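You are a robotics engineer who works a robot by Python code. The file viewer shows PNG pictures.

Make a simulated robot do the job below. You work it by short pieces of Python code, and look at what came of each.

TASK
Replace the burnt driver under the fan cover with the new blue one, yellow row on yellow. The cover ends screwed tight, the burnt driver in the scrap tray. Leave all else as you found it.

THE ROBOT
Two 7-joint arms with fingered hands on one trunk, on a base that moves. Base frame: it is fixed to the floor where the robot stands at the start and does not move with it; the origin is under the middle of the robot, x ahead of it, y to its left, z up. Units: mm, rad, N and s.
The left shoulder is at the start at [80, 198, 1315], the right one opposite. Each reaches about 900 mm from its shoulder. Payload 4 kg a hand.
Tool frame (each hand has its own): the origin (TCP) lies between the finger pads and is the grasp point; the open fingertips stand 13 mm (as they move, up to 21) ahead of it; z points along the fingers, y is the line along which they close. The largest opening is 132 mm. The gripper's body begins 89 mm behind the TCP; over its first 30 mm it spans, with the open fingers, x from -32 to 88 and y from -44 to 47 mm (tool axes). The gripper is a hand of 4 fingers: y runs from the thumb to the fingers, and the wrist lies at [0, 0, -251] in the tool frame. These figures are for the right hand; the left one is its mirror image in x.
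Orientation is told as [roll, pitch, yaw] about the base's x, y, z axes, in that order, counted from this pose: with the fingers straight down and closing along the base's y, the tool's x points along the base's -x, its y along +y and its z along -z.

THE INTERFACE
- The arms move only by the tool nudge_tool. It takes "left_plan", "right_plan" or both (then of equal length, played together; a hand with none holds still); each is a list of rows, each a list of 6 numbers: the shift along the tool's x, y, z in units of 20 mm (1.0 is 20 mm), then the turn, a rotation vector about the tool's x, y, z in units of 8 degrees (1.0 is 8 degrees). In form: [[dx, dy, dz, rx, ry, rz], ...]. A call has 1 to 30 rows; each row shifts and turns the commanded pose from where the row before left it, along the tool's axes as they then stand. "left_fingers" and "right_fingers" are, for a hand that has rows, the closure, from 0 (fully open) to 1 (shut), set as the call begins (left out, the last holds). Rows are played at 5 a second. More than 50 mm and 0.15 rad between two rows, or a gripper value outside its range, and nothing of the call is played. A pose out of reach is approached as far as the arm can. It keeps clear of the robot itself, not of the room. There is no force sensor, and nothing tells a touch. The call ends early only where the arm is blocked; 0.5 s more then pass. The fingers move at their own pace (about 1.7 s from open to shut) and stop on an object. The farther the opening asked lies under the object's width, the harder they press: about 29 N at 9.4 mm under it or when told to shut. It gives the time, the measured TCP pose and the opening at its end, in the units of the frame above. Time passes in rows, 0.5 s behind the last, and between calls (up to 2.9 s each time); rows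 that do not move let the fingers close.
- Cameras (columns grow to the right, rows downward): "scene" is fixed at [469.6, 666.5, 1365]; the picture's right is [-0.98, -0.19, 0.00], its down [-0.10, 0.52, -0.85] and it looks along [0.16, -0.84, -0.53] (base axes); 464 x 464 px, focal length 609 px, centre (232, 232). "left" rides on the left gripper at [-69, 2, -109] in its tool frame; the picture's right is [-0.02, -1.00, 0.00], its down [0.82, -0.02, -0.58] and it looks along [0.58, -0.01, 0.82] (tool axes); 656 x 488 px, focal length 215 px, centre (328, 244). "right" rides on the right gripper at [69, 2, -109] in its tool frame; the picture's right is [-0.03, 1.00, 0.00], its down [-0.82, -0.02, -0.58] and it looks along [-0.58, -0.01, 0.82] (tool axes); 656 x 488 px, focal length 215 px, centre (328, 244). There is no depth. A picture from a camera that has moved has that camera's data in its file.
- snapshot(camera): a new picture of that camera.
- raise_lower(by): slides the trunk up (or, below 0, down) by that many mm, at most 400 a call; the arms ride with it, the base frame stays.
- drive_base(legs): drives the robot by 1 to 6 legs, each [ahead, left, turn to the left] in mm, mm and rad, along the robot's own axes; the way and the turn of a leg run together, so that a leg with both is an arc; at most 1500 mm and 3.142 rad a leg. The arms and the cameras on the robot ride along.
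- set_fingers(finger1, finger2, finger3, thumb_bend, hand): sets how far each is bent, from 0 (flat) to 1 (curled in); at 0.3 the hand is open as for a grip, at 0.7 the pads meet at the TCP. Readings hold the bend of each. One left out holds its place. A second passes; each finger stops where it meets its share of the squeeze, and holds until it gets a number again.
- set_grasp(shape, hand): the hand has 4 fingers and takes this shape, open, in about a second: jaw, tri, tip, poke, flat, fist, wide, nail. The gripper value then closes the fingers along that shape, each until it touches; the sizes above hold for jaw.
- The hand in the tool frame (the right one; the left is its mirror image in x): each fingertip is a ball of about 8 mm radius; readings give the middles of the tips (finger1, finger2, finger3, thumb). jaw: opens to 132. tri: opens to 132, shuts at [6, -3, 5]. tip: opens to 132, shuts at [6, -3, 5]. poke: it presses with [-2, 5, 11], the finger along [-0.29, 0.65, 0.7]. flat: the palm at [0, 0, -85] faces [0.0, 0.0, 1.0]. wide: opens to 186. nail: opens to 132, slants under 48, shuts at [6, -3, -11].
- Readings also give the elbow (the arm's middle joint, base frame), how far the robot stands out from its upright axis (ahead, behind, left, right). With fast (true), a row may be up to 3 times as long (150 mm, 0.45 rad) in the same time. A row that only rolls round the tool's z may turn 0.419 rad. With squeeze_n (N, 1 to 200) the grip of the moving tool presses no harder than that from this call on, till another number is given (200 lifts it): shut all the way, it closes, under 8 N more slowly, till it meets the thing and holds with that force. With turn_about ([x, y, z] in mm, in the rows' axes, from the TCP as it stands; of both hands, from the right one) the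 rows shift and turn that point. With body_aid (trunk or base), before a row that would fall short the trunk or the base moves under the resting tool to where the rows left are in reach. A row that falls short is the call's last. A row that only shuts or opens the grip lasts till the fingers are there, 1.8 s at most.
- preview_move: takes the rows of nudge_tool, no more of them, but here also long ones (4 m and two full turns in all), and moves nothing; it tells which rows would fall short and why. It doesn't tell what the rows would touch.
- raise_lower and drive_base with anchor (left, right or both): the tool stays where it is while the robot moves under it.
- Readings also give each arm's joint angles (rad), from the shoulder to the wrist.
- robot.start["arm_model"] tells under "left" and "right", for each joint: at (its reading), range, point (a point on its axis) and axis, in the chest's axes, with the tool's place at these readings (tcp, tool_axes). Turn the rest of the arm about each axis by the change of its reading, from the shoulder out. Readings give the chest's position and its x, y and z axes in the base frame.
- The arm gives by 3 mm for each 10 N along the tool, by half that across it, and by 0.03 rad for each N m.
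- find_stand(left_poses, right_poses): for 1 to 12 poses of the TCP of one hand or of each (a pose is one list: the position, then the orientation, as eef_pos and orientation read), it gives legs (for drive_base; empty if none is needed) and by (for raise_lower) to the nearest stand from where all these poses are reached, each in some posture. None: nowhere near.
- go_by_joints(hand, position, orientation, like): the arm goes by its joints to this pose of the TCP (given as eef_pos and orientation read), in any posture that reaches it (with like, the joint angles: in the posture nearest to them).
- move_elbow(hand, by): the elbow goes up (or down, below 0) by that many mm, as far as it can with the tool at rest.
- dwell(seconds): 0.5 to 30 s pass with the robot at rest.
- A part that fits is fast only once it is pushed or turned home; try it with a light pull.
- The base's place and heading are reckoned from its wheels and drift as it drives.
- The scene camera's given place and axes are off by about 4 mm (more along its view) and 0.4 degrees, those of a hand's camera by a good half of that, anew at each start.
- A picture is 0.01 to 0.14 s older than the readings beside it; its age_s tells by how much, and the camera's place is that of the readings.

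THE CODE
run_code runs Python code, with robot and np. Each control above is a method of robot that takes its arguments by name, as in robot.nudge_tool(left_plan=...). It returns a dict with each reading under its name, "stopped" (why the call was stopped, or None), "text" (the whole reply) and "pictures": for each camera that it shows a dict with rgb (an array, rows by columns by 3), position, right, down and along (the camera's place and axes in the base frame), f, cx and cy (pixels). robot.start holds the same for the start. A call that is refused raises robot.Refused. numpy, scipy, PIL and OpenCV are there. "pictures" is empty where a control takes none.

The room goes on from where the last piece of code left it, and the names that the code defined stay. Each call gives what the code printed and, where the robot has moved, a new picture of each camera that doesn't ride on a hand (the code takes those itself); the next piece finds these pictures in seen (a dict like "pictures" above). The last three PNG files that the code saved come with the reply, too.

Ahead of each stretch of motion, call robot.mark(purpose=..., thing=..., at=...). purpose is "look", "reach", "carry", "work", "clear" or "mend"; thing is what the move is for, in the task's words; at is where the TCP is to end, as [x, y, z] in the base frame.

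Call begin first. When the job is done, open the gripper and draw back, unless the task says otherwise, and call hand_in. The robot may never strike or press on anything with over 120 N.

Request:
begin()

```text
The code runs in /workdir/runs/start0.
clock: 0.0
left_eef_pos: [364.2, 132.5, 974.7]
left_orientation: [0.0, -0.003, 0.0]
left_grip_width: 132.0
left_shape: jaw
left_bend: [0.3, 0.3, 0.3, 0.3]
left_fingertips: [[-18.8, 74.0, 5.4], [18.0, 74.4, 5.2], [18.0, -74.1, 4.2], [-17.5, -73.5, 4.7]]
left_joint angles: [-0.222, -0.93, 1.66, 1.335, 1.847, 2.861, -2.644]
left_elbow: [84.5, 197.8, 1114.9]
right_eef_pos: [355.2, -156.0, 974.1]
right_orientation: [-0.001, -0.004, 0.001]
right_grip_width: 132.1
right_shape: jaw
right_bend: [0.3, 0.3, 0.3, 0.3]
right_fingertips: [[18.0, 73.8, 5.7], [-17.5, 74.7, 4.4], [-18.6, -73.9, 4.9], [19.1, -73.4, 5.4]]
right_joint angles: [-0.148, -0.995, 1.66, 1.4, 1.847, 2.861, 0.424]
right_elbow: [70.0, -198.8, 1115.5]
trunk travel left (down, up): [-725.0, 115.0]
robot x, y, heading: [-0.1, -0.0, 0.007]
stands out: [459.0, 275.0, 291.0, 278.0]
chest position: [1.1, -0.4, 1314.3]
chest axes: [[1.0, 0.0, -0.0008], [0.0, 1.0, 0.0], [0.0008, 0.0, 1.0]]
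at 0 s; pictures: scene
```

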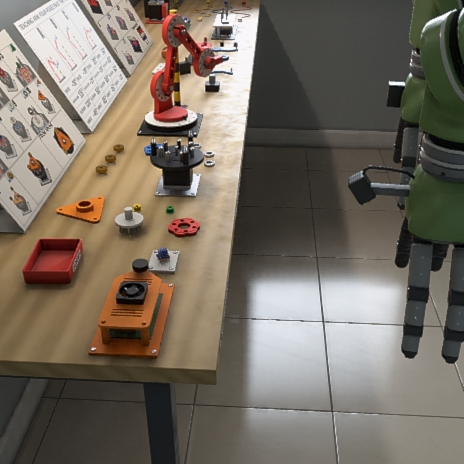

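```python
from PIL import Image
import numpy as np, cv2
print(robot.start.keys())
p=robot.start['pictures']['scene']
print({k:v for k,v in p.items() if k!='rgb'})
im=Image.fromarray(p['rgb'])
im.crop((0,190,240,400)).resize((1200,1050),Image.LANCZOS).save('a.png')
for c in ['left','right']:
    r=robot.snapshot(camera=c)
    q=r['pictures'][c]
    print({k:v for k,v in q.items() if k!='rgb'})
    Image.fromarray(q['rgb']).resize((1312,976),Image.LANCZOS).save(c+'.png')
print(robot.start['arm_model'])
print(robot.start['text'])
```

```text
dict_keys(['stopped', 'text', 'clock', 'left_eef_pos', 'left_orientation', 'left_grip_width', 'left_shape', 'left_bend', 'left_fingertips', 'left_joint angles', 'left_elbow', 'right_eef_pos', 'right_orientation', 'right_grip_width', 'right_shape', 'right_bend', 'right_fingertips', 'right_joint angles', 'right_elbow', 'trunk travel left (down, up)', 'robot x, y, heading', 'stands out', 'chest position', 'chest axes', 'pictures', 'arm_model'])
{'position': array([ 469.6,  666.5, 1365. ]), 'right': array([-0.9826, -0.1855,  0.    ]), 'down': array([-0.0975,  0.5163, -0.8508]), 'along': array([ 0.1579, -0.8361, -0.5254]), 'f': 608.9, 'cx': 232.0, 'cy': 232.0, 'age_s': 0.057}
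{'position': array([ 432.2,  134.8, 1083.6]), 'right': array([ 0.0258, -0.9997,  0.0013]), 'down': array([-0.8178, -0.0204,  0.5752]), 'along': array([-0.575 , -0.0159, -0.818 ]), 'f': 215.3, 'cx': 328.0, 'cy': 244.0, 'age_s': 0.04}
{'position': array([ 287.1, -154.9, 1083.1]), 'right': array([0.0257, 0.9997, 0.0012]), 'down': array([ 0.8139, -0.0216,  0.5806]), 'along': array([ 0.5804, -0.0139, -0.8142]), 'f': 215.3, 'cx': 328.0, 'cy': 244.0, 'age_s': 0.026}
{'left': {'at': [-0.22183, -0.93044, 1.65998, 1.33465, 1.84673, 2.8599, -2.64435], 'range': [[-1.8675, 1.8675], [-1.15192, 2.16421], [-0.45379, 1.65806], [0.03491, 2.56563], [-2.86234, 2.86234], [-2.86234, 2.86234], [-3.00197, 3.00197]], 'point': [[78.8, 197.6, 100.2], [78.9, 197.6, 0.2], [-52.4, 227.2, -100.3], [83.1, 196.7, -201.3], [183.6, 174.0, -186.7], [361.8, 133.8, -88.3], [362.2, 133.8, -158.3]], 'axis': [[-0.0008, 0.0, 1.0], [-0.2199, -0.9755, -0.0001], [-0.2199, -0.9755, -0.0001], [-0.2199, -0.9755, -0.0001], [-0.8587, 0.1937, -0.4745], [-0.7633, 0.4138, 0.4961], [-0.0049, 0.0007, 1.0]], 'slides': [False, False, False, False, False, False, False], 'tcp': [363.1, 133.7, -339.6], 'tool_axes': [[-1.0, 0.0006, -0.0049], [0.0006, 1.0, -0.0007], [0.0049, -0.0007, -1.0]]}, 'right': {'at': [-0.14853, -0.99571, 1.65998, 1.39993, 1.84691, 2.8599, 0.42481], 'range': [[-1.8675, 1.8675], [-1.15192, 2.16421], [-0.45379, 1.65806], [0.03491, 2.56563], [-2.86234, 2.86234], [-2.86234, 2.86234], [-3.00197, 3.00197]], 'point': [[78.8, -197.5, 100.3], [78.9, -197.5, 0.2], [-60.4, -218.3, -91.3], [70.2, -198.8, -201.1], [172.1, -183.6, -186.5], [352.7, -156.5, -88.1], [353.1, -156.5, -158.1]], 'axis': [[0.0008, 0.0, -1.0], [0.148, -0.989, 0.0002], [0.148, -0.989, 0.0002], [0.148, -0.989, 0.0002], [0.8706, 0.1304, 0.4744], [0.7914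, 0.3571, -0.4962], [0.0048, 0.0006, -1.0]], 'slides': [False, False, False, False, False, False, False], 'tcp': [353.9, -156.4, -339.5], 'tool_axes': [[-1.0, 0.0, -0.0048], [0.0, 1.0, 0.0006], [0.0048, 0.0006, -1.0]]}}
clock: 0.0
left_eef_pos: [364.2, 132.5, 974.7]
left_orientation: [0.0, -0.003, 0.0]
left_grip_width: 132.0
left_shape: jaw
left_bend: [0.3, 0.3, 0.3, 0.3]
left_fingertips: [[-18.8, 74.0, 5.4], [18.0, 74.4, 5.2], [18.0, -74.1, 4.2], [-17.5, -73.5, 4.7]]
left_joint angles: [-0.222, -0.93, 1.66, 1.335, 1.847, 2.861, -2.644]
left_elbow: [84.5, 197.8, 1114.9]
right_eef_pos: [355.2, -156.0, 974.1]
right_orientation: [-0.001, -0.004, 0.001]
right_grip_width: 132.1
right_shape: jaw
right_bend: [0.3, 0.3, 0.3, 0.3]
right_fingertips: [[18.0, 73.8, 5.7], [-17.5, 74.7, 4.4], [-18.6, -73.9, 4.9], [19.1, -73.4, 5.4]]
right_joint angles: [-0.148, -0.995, 1.66, 1.4, 1.847, 2.861, 0.424]
right_elbow: [70.0, -198.8, 1115.5]
trunk travel left (down, up): [-725.0, 115.0]
robot x, y, heading: [-0.1, -0.0, 0.007]
stands out: [459.0, 275.0, 291.0, 278.0]
chest position: [1.1, -0.4, 1314.3]
chest axes: [[1.0, 0.0, -0.0008], [0.0, 1.0, 0.0], [0.0008, 0.0, 1.0]]
at 0 s; pictures: a.png, left.png, right.png
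```

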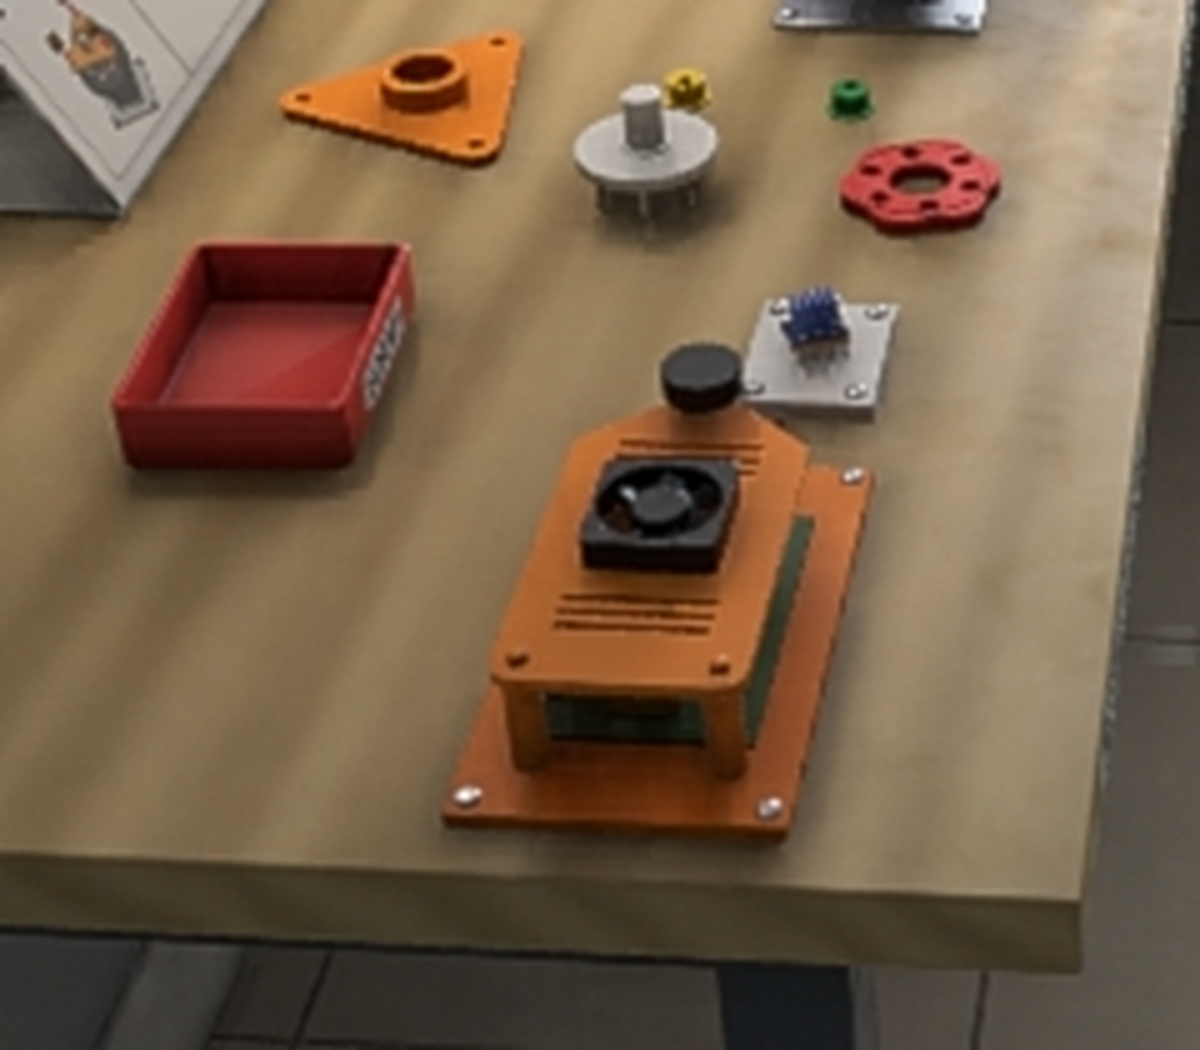

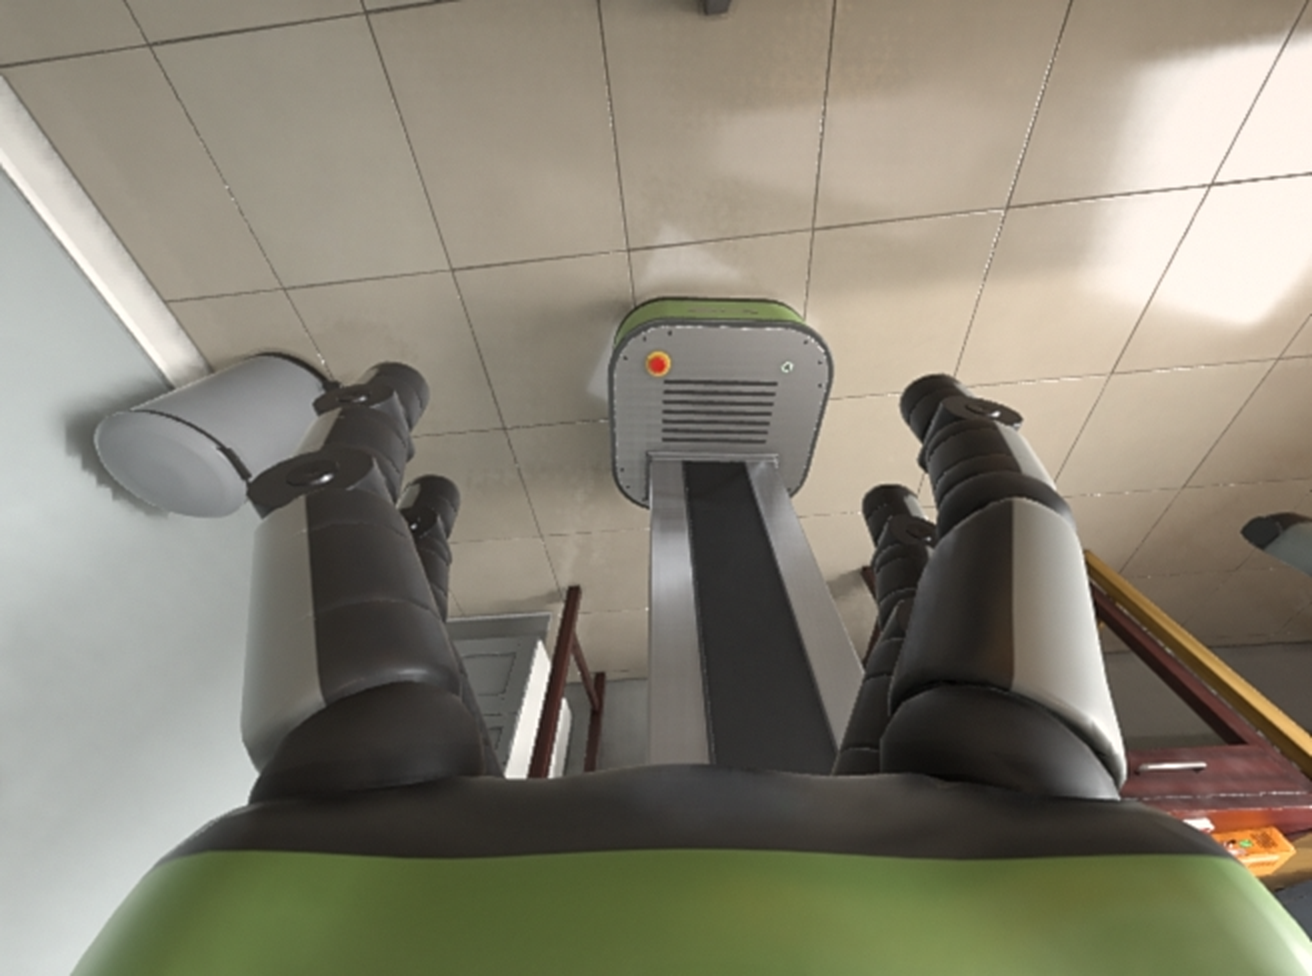

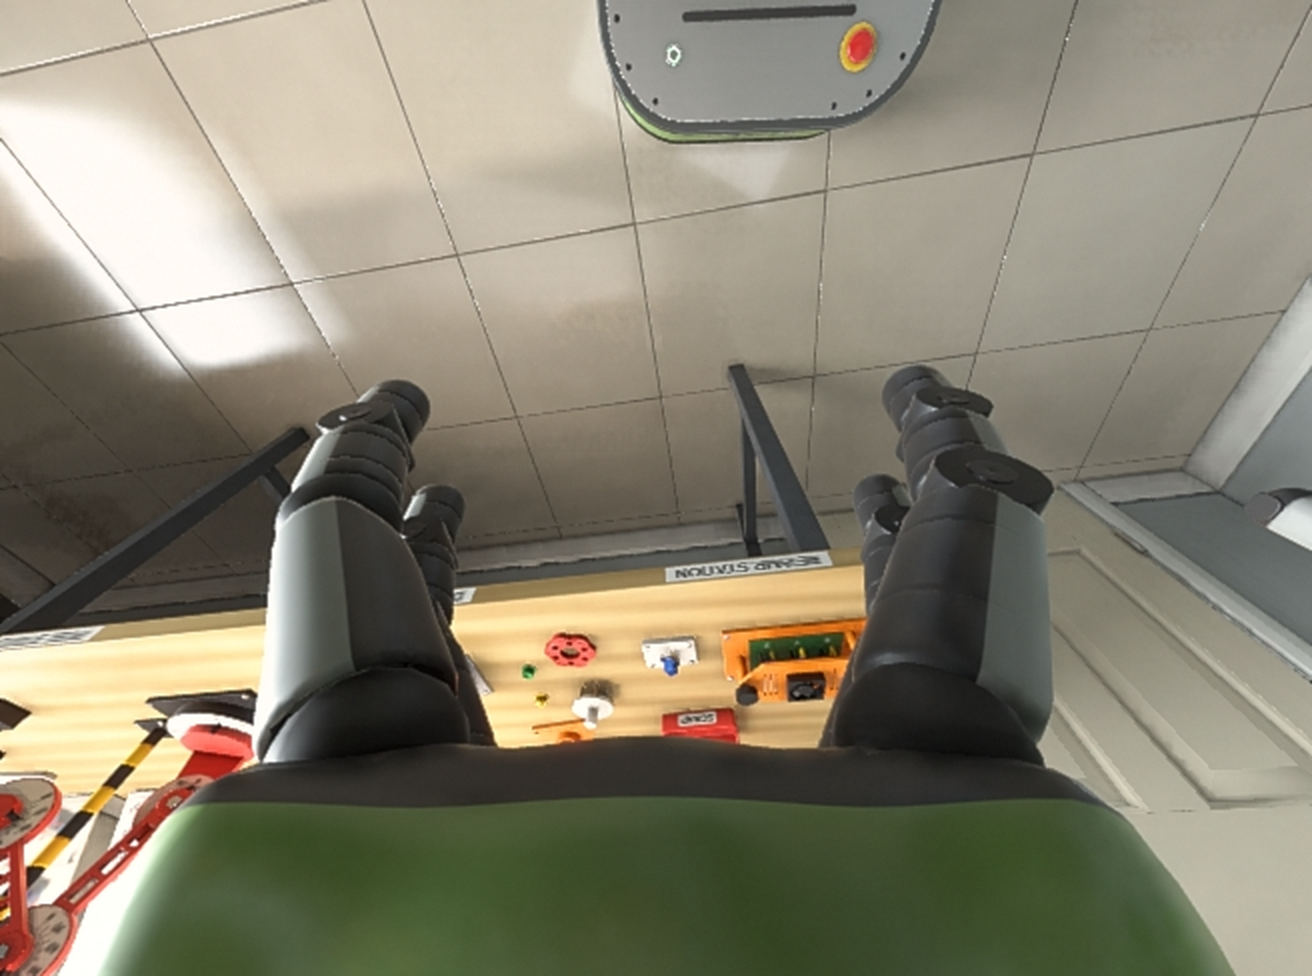

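```python
import pickle
from scipy.spatial.transform import Rotation as Rot
S0=robot.start['pictures']['scene']
R0=robot.snapshot(camera='right')['pictures']['right']
def crop(p,box,s,name,grid=True,rot=False):
    from PIL import ImageDraw
    rgb=p['rgb'] if isinstance(p,dict) else p
    im=Image.fromarray(rgb).crop(box).resize(((box[2]-box[0])*s,(box[3]-box[1])*s),Image.BICUBIC)
    if grid:
        d=ImageDraw.Draw(im)
        st=10 if s>=5 else 20
        for x in range((box[0]//st+1)*st,box[2],st):
            X=(x-box[0])*s; d.line([(X,0),(X,8)],fill=(0,255,255)); d.text((X+2,8),str(x),fill=(0,255,255))
        for y in range((box[1]//st+1)*st,box[3],st):
            Y=(y-box[1])*s; d.line([(0,Y),(8,Y)],fill=(0,255,255)); d.text((10,Y-5),str(y),fill=(0,255,255))
    im.save(name); return im
def ray(p,u,v):
    d=np.array(p['along'])+np.array(p['right'])*(u-p['cx'])/p['f']+np.array(p['down'])*(v-p['cy'])/p['f']
    return np.array(p['position'],float),d/np.linalg.norm(d)
def onz(p,u,v,z):
    o,d=ray(p,u,v); return o+d*(z-o[2])/d[2]
def proj(p,X):
    d=np.array(X,float)-p['position']; z=d@p['along']
    return np.array([p['cx']+p['f']*(d@p['right'])/z,p['cy']+p['f']*(d@p['down'])/z])
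def tri(obs):
    A=np.zeros((3,3));b=np.zeros(3)
    for p,u,v in obs:
        o,d=ray(p,u,v); M=np.eye(3)-np.outer(d,d); A+=M;b+=M@o
    X=np.linalg.solve(A,b)
    return X,[np.round(proj(p,X)-[u,v],1) for p,u,v in obs]
np.set_printoptions(precision=3,suppress=True)
crop(R0,(300,290,440,380),10,'a.png')
crop(S0,(80,235,190,365),10,'b.png')
```

```text
at 0 s; pictures: a.png, b.png
```

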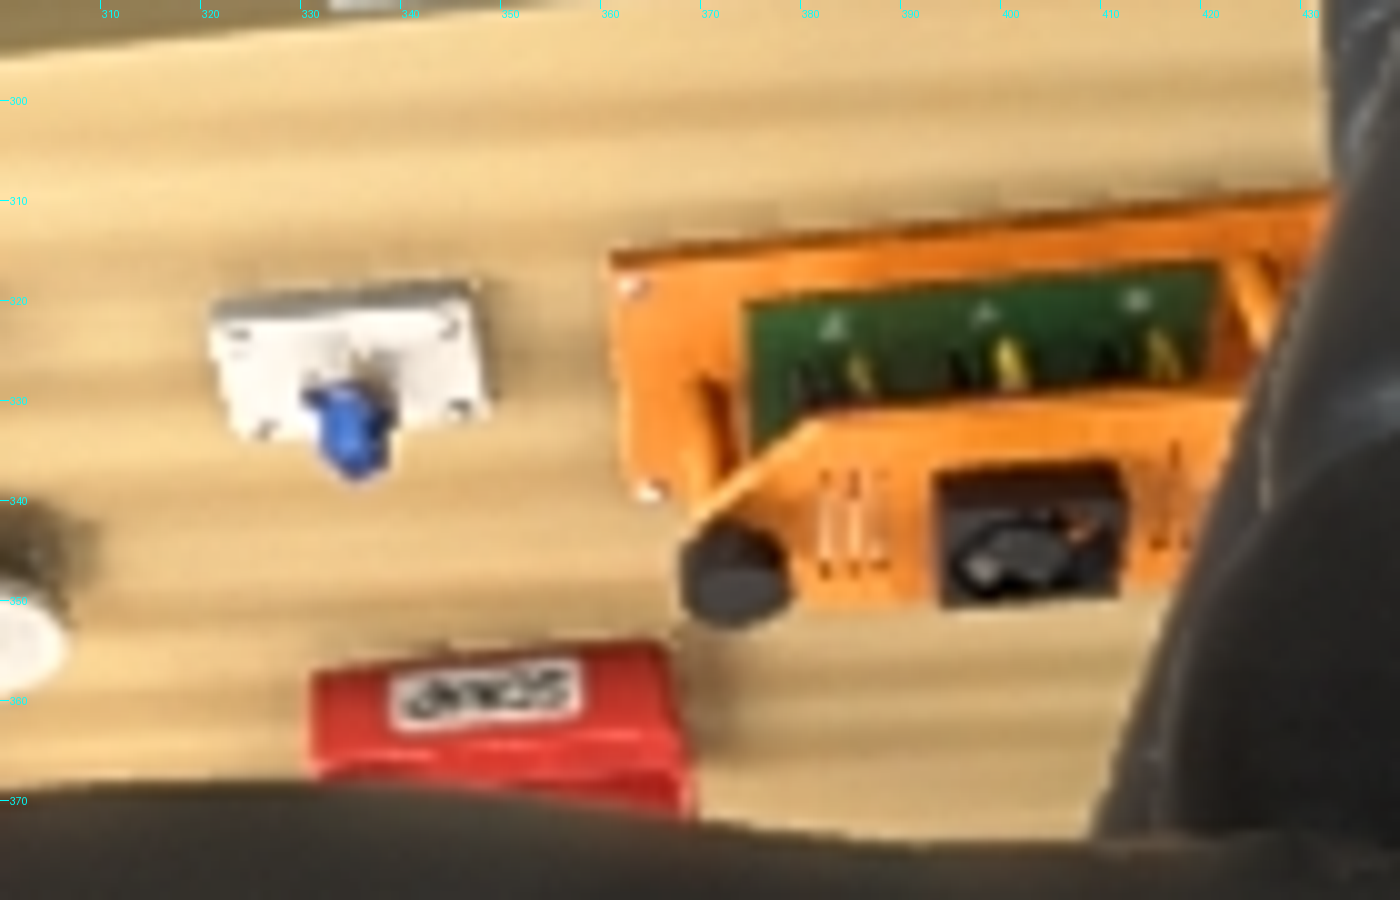

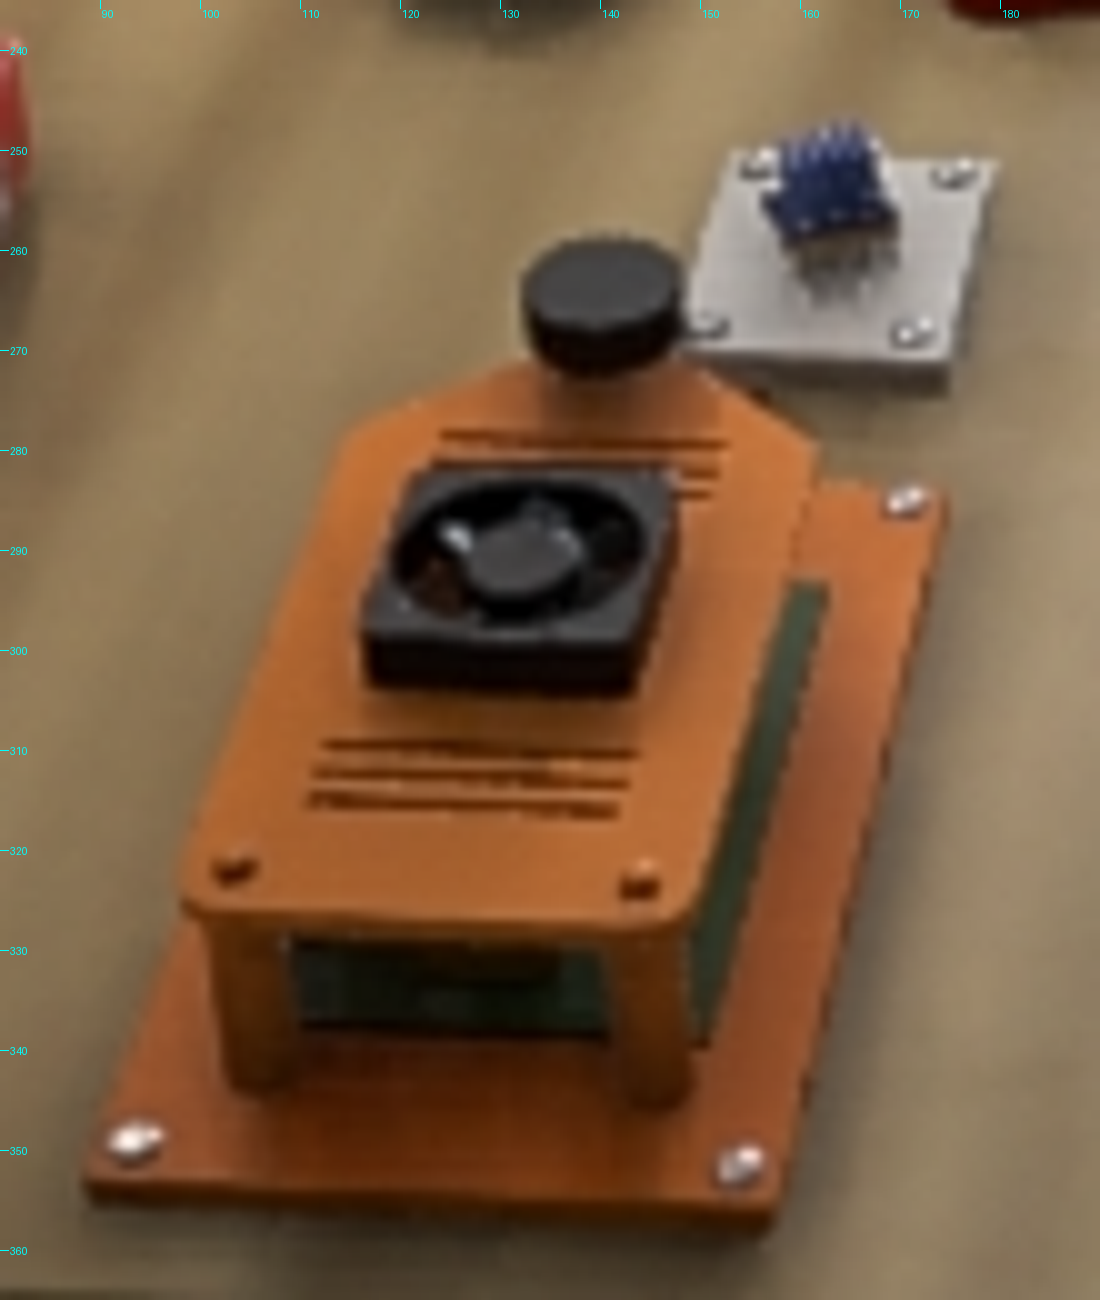

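```python
pts={'knobtop':((140.3,263.5),(373.3,349.7)),
'fanhub':((132.2,290.3),(402.2,345.3)),
'base screw near-right':((170.5,285),(363.2,318.5)),
'spare screw NR':((175.3,252.2),(323.8,323.0)),
'spare screw NL':((171.3,268),(345,322.2)),
'spare screw FR':((155.8,251.2),(326.5,332.7)),
'spare screw FL':((150.8,267.5),(346,330.8)),
'blue top':((162.5,250),(335.5,335)),
'fan top NR':((147.8,282),(393.8,341.3)),
'fan top NL':((143.5,299),(412.5,339.5)),
'fan top FR':((121.5,282),(394.2,350.5)),
'fan top FL':((116,298),(411.5,349.5)),
}
for k,(a,b) in pts.items():
    print(k,tri([(S0,*a),(R0,*b)]))
```

```text
knobtop (array([752.244, -66.591, 832.138]), [array([-0.4, -0.8]), array([ 0.2, -0.6])])
fanhub (array([744.308,  -3.74 , 828.015]), [array([-0.3, -0.5]), array([ 0.1, -0.4])])
base screw near-right (array([711.723, -85.075, 782.122]), [array([-0.1, -0.3]), array([ 0.1, -0.2])])
spare screw NR (array([ 727.94 , -175.934,  782.377]), [array([0.2, 0.4]), array([-0.1,  0.4])])
spare screw NL (array([ 721.569, -126.648,  784.745]), [array([0., 0.]), array([-0.,  0.])])
spare screw FR (array([ 761.443, -170.277,  785.052]), [array([-0.1, -0.1]), array([ 0. , -0.1])])
spare screw FL (array([ 756.095, -123.361,  784.02 ]), [array([-0.1, -0.2]), array([ 0.1, -0.1])])
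blue top (array([ 742.091, -149.108,  803.451]), [array([-0., -0.]), array([0., 0.])])
fan top NR (array([727.003, -25.109, 829.176]), [array([-0.1, -0.2]), array([ 0. , -0.1])])
fan top NL (array([721.424,  13.831, 828.594]), [array([-0.2, -0.4]), array([ 0.1, -0.3])])
fan top FR (array([765.379, -18.333, 828.776]), [array([-0.1, -0.1]), array([ 0. , -0.1])])
fan top FL (array([760.526,  19.343, 829.088]), [array([-0.2, -0.5]), array([ 0.1, -0.3])])
at 0 s; pictures: none, as the robot has not moved
```

```python
print('table edge',onz(S0,216,371,775),onz(S0,238,190,775),onz(S0,0,361,775))
print('edge by right',onz(R0,300,297,775),onz(R0,350,291,775))
for uv in [(39.5,239),(82,239),(70,271),(22.5,271)]: print('tray rim',onz(S0,*uv,797))
print('tray tri',tri([(S0,82,239),(R0,332,367)]),tri([(S0,70,271),(R0,368,364)]))
for uv in [(93.3,349),(154,351.5),(170.5,285)]: print('base screws',onz(S0,*uv,782))
for uv in [(103.3,321.7),(144,323.3)]: print('pins',onz(S0,*uv,819))
rp=[[752,-66,830,0,0,y] for y in (-2.2,0,2.9)]+[[745,30,795,0,0,1.7],[742,-149,800,0,0,1.7],[880,-100,830,0,0,1.7]]
lp=[[744,-3,822,0,0,1.7],[744,230,900,0,0,1.7]]
print(robot.find_stand(left_poses=lp,right_poses=rp))
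print(robot.find_stand(right_poses=rp))
```

```text
table edge [601.979  81.63  775.   ] [ 665.472 -437.792  775.   ] [897.379 117.978 775.   ]
edge by right [ 643.833 -223.377  775.   ] [ 628.088 -117.454  775.   ]
tray rim [ 965.686 -152.332  797.   ]
tray rim [ 892.897 -166.074  797.   ]
tray rim [874.207 -71.72  797.   ]
tray rim [949.287 -57.546 797.   ]
tray tri (array([ 889.465, -158.747,  803.666]), [array([-0.3, -0.9]), array([ 0.2, -0.6])]) (array([870.573, -64.126, 805.354]), [array([-0.5, -1.4]), array([ 0.3, -0.9])])
base screws [776.798  78.628 782.   ]
base screws [692.432  67.807 782.   ]
base screws [711.432 -84.721 782.   ]
pins [764.295  61.684 819.   ]
pins [708.152  54.522 819.   ]
{'stopped': None, 'text': 'legs: [[300.0, 75.0, 0.0]]\nby: 0.0', 'legs': [[300.0, 75.0, 0.0]], 'by': 0.0, 'pictures': {}}
{'stopped': None, 'text': 'legs: [[300.0, 75.0, 0.0]]\nby: -100.0', 'legs': [[300.0, 75.0, 0.0]], 'by': -100.0, 'pictures': {}}
at 0 s; pictures: scene
```

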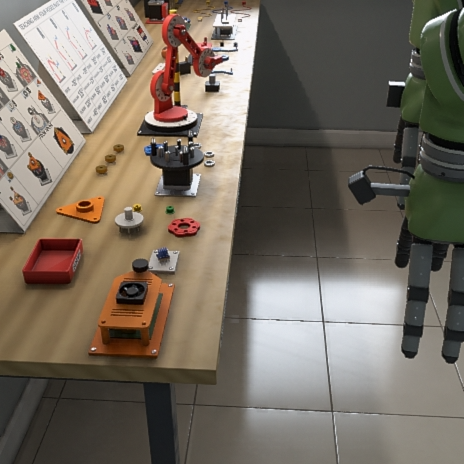

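```python
from scipy.optimize import least_squares
AM=robot.start['arm_model']
R_ref=np.diag([-1.,1,-1])
def ori2R(o): return Rot.from_euler('xyz',o).as_matrix()@R_ref
def R2ori(R): return Rot.from_matrix(R@R_ref.T).as_euler('xyz')
def fk(h,q):
    m=AM[h]; R=np.eye(3);t=np.zeros(3); pts=[]
    for i in range(7):
        a=np.array(m['axis'][i]);a=a/np.linalg.norm(a);p=np.array(m['point'][i])
        pts.append(R@p+t)
        Ri=Rot.from_rotvec(a*(q[i]-m['at'][i])).as_matrix()
        t=R@(p-Ri@p)+t; R=R@Ri
    return R@np.array(m['tcp'])+t, R@np.array(m['tool_axes']).T, pts
def ik(h,P,Rm,chest,heading=0,q0=None):
    m=AM[h]; Rz=Rot.from_euler('z',heading).as_matrix()
    Pl=Rz.T@(np.array(P)-chest); Rl=Rz.T@Rm
    q0=np.array(m['at']) if q0 is None else np.array(q0)
    lo,hi=np.array(m['range']).T
    q0=np.clip(q0,lo+1e-3,hi-1e-3)
    def f(q):
        p,R,_=fk(h,q); return np.r_[p-Pl,200*Rot.from_matrix(R@Rl.T).as_rotvec(),0.5*(q-q0)]
    s=least_squares(f,q0,bounds=(lo,hi)); return s.x,np.linalg.norm(s.fun[:6])
for bx,by,cz in [(300,75,1314),(280,0,1314),(280,0,1214),(280,0,1164),(250,0,1164)]:
    print(bx,by,cz)
    ch=np.array([bx,by,cz])
    for h,P,y in [('right',[752,-66,830],0),('right',[745,30,795],0),('right',[742,-149,800],0),('right',[915,-110,830],0),('left',[744,-3,822],1.7),('left',[800,200,900],1.7)]:
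        q,e=ik(h,P,ori2R([0,0,y]),ch); print('  ',h,P,q,round(e,1), fk(h,q)[2][3]+ch)
```

```text
300 75 1314
   right [752, -66, 830] [-0.15  -0.368  1.034  1.131  2.329  2.257  0.909] 0.0 [ 450.094 -111.727 1047.842]
   right [745, 30, 795] [-0.395 -0.253  0.911  1.048  2.419  2.11   1.243] 0.0 [ 461.491  -88.149 1040.862]
   right [742, -149, 800] [ 0.073 -0.419  1.022  1.112  2.41   2.125  0.767] 0.0 [ 435.741 -126.618 1043.006]
   right [915, -110, 830] [-0.023  0.427  0.555  0.65   2.48   2.     0.932] 0.0 [ 608.354 -117.133 1098.408]
   left [744, -3, 822] [-0.647  0.066  0.676  1.031  2.355  2.217 -0.011] 0.0 [ 499.695  181.558 1047.273]
   left [800, 200, 900] [-0.171  0.038  0.649  1.373  1.845  2.862 -0.997] 0.0 [ 517.951  248.658 1039.561]
280 0 1314
   right [752, -66, 830] [-0.323 -0.194  0.943  1.036  2.341  2.239  1.093] 0.0 [ 462.096 -163.014 1051.232]
   right [745, 30, 795] [-0.533 -0.012  0.78   0.904  2.447  2.061  1.408] 0.0 [ 480.388 -125.986 1050.815]
   right [742, -149, 800] [-0.126 -0.313  0.964  1.064  2.41   2.125  0.965] 0.0 [ 437.362 -187.571 1042.853]
   right [915, -110, 830] [-0.156  0.612  0.393  0.564  2.526  1.91   1.112] 0.0 [ 613.64  -157.412 1117.594]
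   left [744, -3, 822] [-0.48  -0.038  0.73   1.104  2.33   2.255 -0.202] 0.0 [ 473.11   138.213 1040.144]
   left [800, 200, 900] [ 0.005  0.033  0.752  1.228  1.99   2.702 -1.027] 0.0 [ 508.833  198.422 1053.163]
280 0 1214
   right [752, -66, 830] [-0.323 -0.204  1.156  1.065  1.979  2.715  0.731] 0.0 [ 476.399 -158.221  981.901]
   right [745, 30, 795] [-0.533 -0.031  0.945  1.017  2.154  2.505  1.115] 0.0 [ 488.142 -121.415  972.479]
   right [742, -149, 800] [-0.126 -0.351  1.175  1.135  2.104  2.567  0.66 ] 0.0 [ 448.407 -186.167  969.039]
   right [915, -110, 830] [-0.156  0.564  0.605  0.654  2.3    2.301  0.885] 0.0 [ 614.302 -157.306 1040.001]
   left [744, -3, 822] [-0.48  -0.009  0.852  1.217  1.845  2.862 -0.687] 0.0 [490.193 129.295 961.556]
   left [800, 200, 900] [ 0.005 -0.1    1.415  0.745  1.845  2.862 -1.173] 0.0 [ 513.785  198.448 1039.547]
280 0 1164
   right [752, -66, 830] [-0.323 -0.244  1.417  0.887  1.845  2.862  0.597] 0.0 [ 480.666 -156.782  969.619]
   right [745, 30, 795] [-0.532 -0.018  1.048  1.008  1.921  2.78   0.883] 0.0 [ 496.464 -116.503  940.905]
   right [742, -149, 800] [-0.126 -0.382  1.369  1.051  1.922  2.779  0.477] 0.0 [ 455.76  -185.23   945.981]
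   right [915, -110, 830] [-0.156  0.589  0.675  0.662  2.16   2.497  0.745] 0.0 [ 620.166 -156.381 1008.667]
   left [744, -3, 822] [-0.48  -0.12   1.268  0.912  1.845  2.862 -0.687] 0.0 [490.187 129.288 961.549]
   left [800, 200, 900] [ 0.005 -0.065  1.658  0.472  1.845  2.862 -1.173] 2.8 [ 515.139  198.457 1036.47 ]
250 0 1164
   right [752, -66, 830] [-0.301 -0.076  1.276  0.86   1.845  2.862  0.575] 0.0 [ 478.777 -150.929  969.619]
   right [745, 30, 795] [-0.5    0.109  0.962  0.941  1.994  2.699  0.923] 0.0 [ 489.531 -109.727  948.544]
   right [742, -149, 800] [-0.117 -0.224  1.274  0.98   1.946  2.753  0.492] 0.0 [ 454.604 -182.732  948.32 ]
   right [915, -110, 830] [-0.148  0.781  0.495  0.576  2.265  2.353  0.842] 0.0 [ 615.28  -154.733 1031.005]
   left [744, -3, 822] [-0.45   0.039  1.116  0.906  1.845  2.862 -0.717] 0.0 [486.323 121.593 961.549]
   left [800, 200, 900] [ 0.005  0.109  1.498  0.453  1.845  2.862 -1.173] 0.0 [ 513.783  198.548 1039.543]
at 0 s; pictures: none, as the robot has not moved
```

```python
print('leg foot',onz(R0,368,183,0),'base front',onz(R0,380,68,150))
robot.mark(purpose='reach',thing='thumb screw of the fan cover',at=[640,-135,974])
r=robot.drive_base(legs=[[285,20,0]])
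print(r['text'])
last=r
def snap(c):
    global last
    r=robot.snapshot(camera=c); 
    return r['pictures'][c]
R1=snap('right'); L1=snap('left')
Image.fromarray(R1['rgb']).resize((1312,976),Image.LANCZOS).save('right.png')
Image.fromarray(L1['rgb']).resize((1312,976),Image.LANCZOS).save('left.png')
```

```text
leg foot [679.589  42.079   0.   ] base front [230.089  22.67  150.   ]
clock: 2.8
left_eef_pos: [658.7, 151.3, 975.0]
left_orientation: [0.0, -0.001, -0.002]
left_grip_width: 132.0
left_shape: jaw
left_bend: [0.3, 0.3, 0.3, 0.3]
left_fingertips: [[-18.8, 74.0, 5.4], [18.0, 74.4, 5.2], [18.0, -74.1, 4.2], [-17.5, -73.5, 4.7]]
left_joint angles: [-0.222, -0.929, 1.662, 1.33, 1.847, 2.861, -2.644]
left_elbow: [380.1, 211.8, 1117.2]
right_eef_pos: [650.5, -137.9, 975.2]
right_orientation: [-0.001, -0.002, -0.001]
right_grip_width: 132.1
right_shape: jaw
right_bend: [0.3, 0.3, 0.3, 0.3]
right_fingertips: [[18.0, 73.8, 5.7], [-17.5, 74.7, 4.4], [-18.6, -73.9, 4.9], [19.1, -73.4, 5.4]]
right_joint angles: [-0.148, -0.995, 1.663, 1.396, 1.847, 2.861, 0.424]
right_elbow: [361.8, -180.4, 1113.4]
trunk travel left (down, up): [-725.0, 115.0]
robot x, y, heading: [296.6, 18.3, -0.003]
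stands out: [460.0, 275.0, 291.0, 278.0]
chest position: [296.1, 18.2, 1314.3]
chest axes: [[1.0, -0.0012, -0.0013], [0.0012, 1.0, 0.0001], [0.0013, -0.0001, 1.0]]
at 3 s; pictures: scene, right.png, left.png
```

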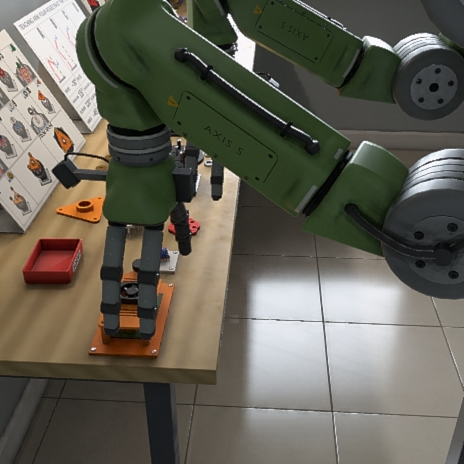

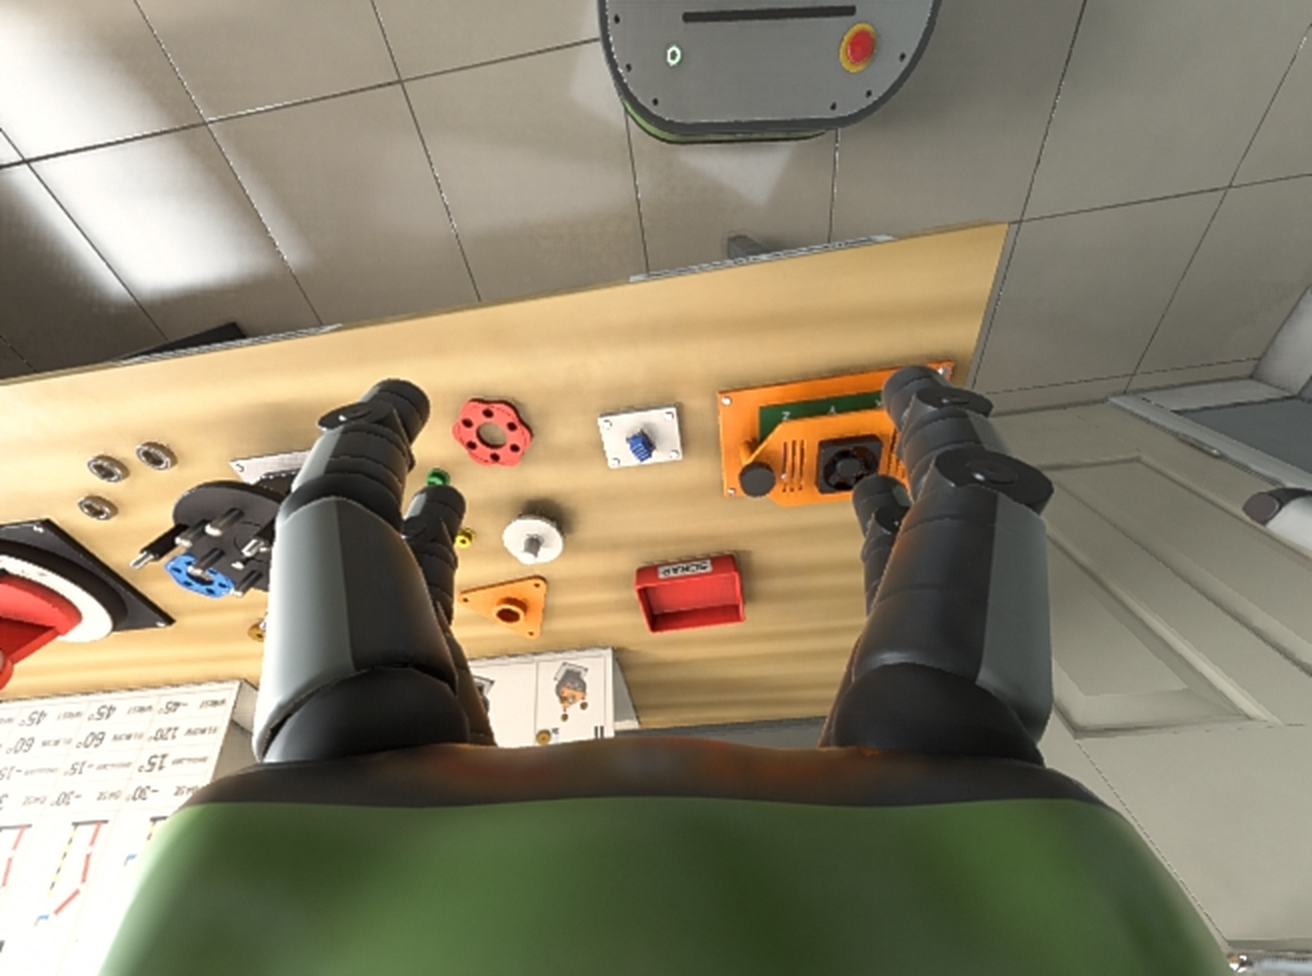

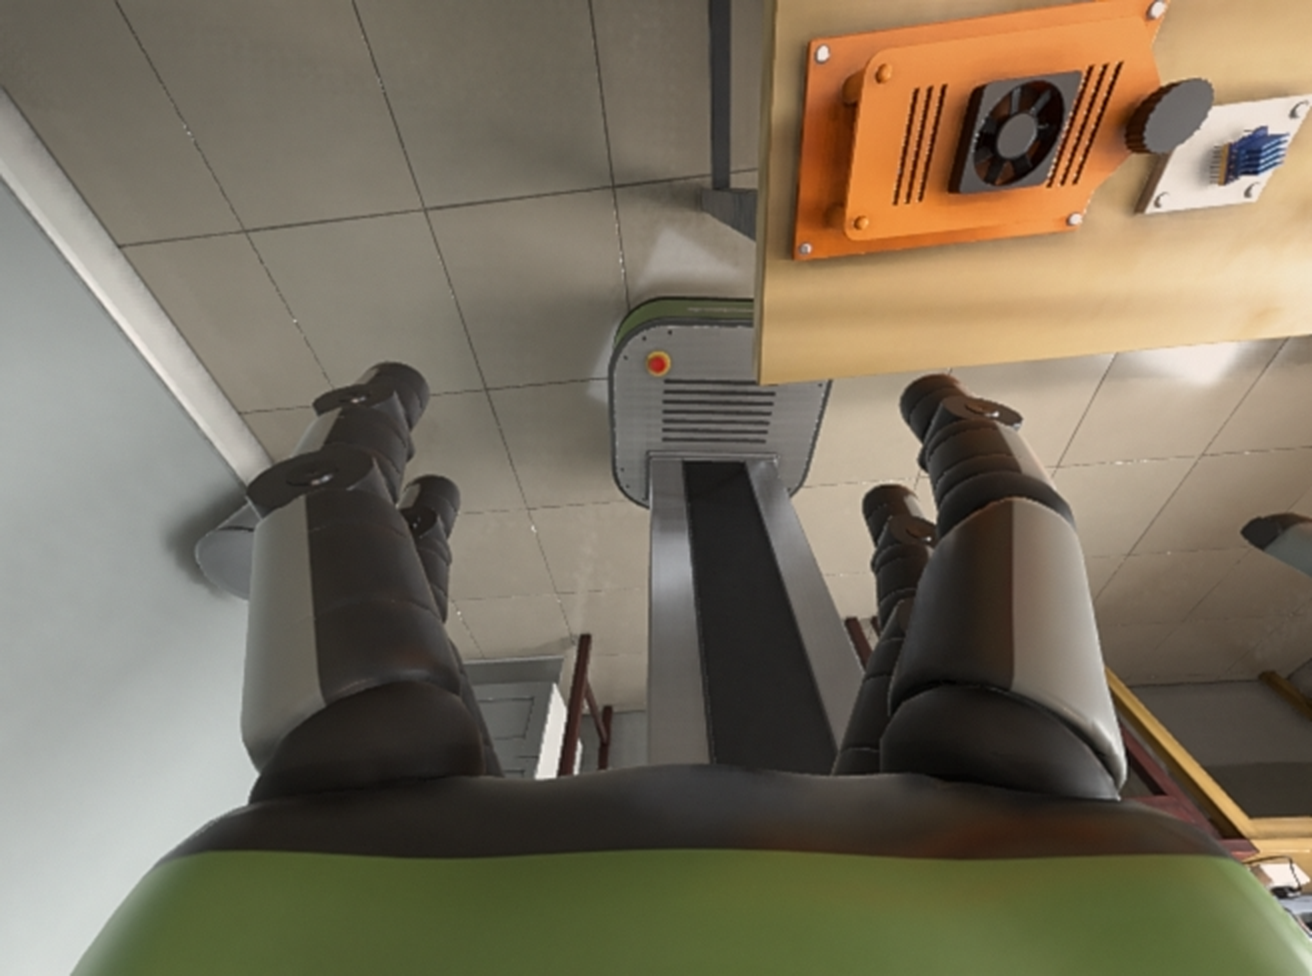

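```python
crop(L1,(390,0,530,140),9,'a.png')
crop(L1,(516,0,656,140),9,'b.png')
crop(R1,(290,170,490,270),7,'c.png')
print({k:v for k,v in L1.items() if k!='rgb'});print({k:v for k,v in R1.items() if k!='rgb'})
```

```text
{'position': array([ 728.6,  154.6, 1082.8]), 'right': array([ 0.023, -1.   , -0.   ]), 'down': array([-0.818, -0.019,  0.576]), 'along': array([-0.575, -0.013, -0.818]), 'f': 215.3, 'cx': 328.0, 'cy': 244.0, 'age_s': 0.023}
{'position': array([ 581.9, -137.2, 1085.1]), 'right': array([0.026, 1.   , 0.002]), 'down': array([ 0.815, -0.022,  0.578]), 'along': array([ 0.578, -0.014, -0.816]), 'f': 215.3, 'cx': 328.0, 'cy': 244.0, 'age_s': 0.043}
at 3 s; pictures: a.png, b.png, c.png
```

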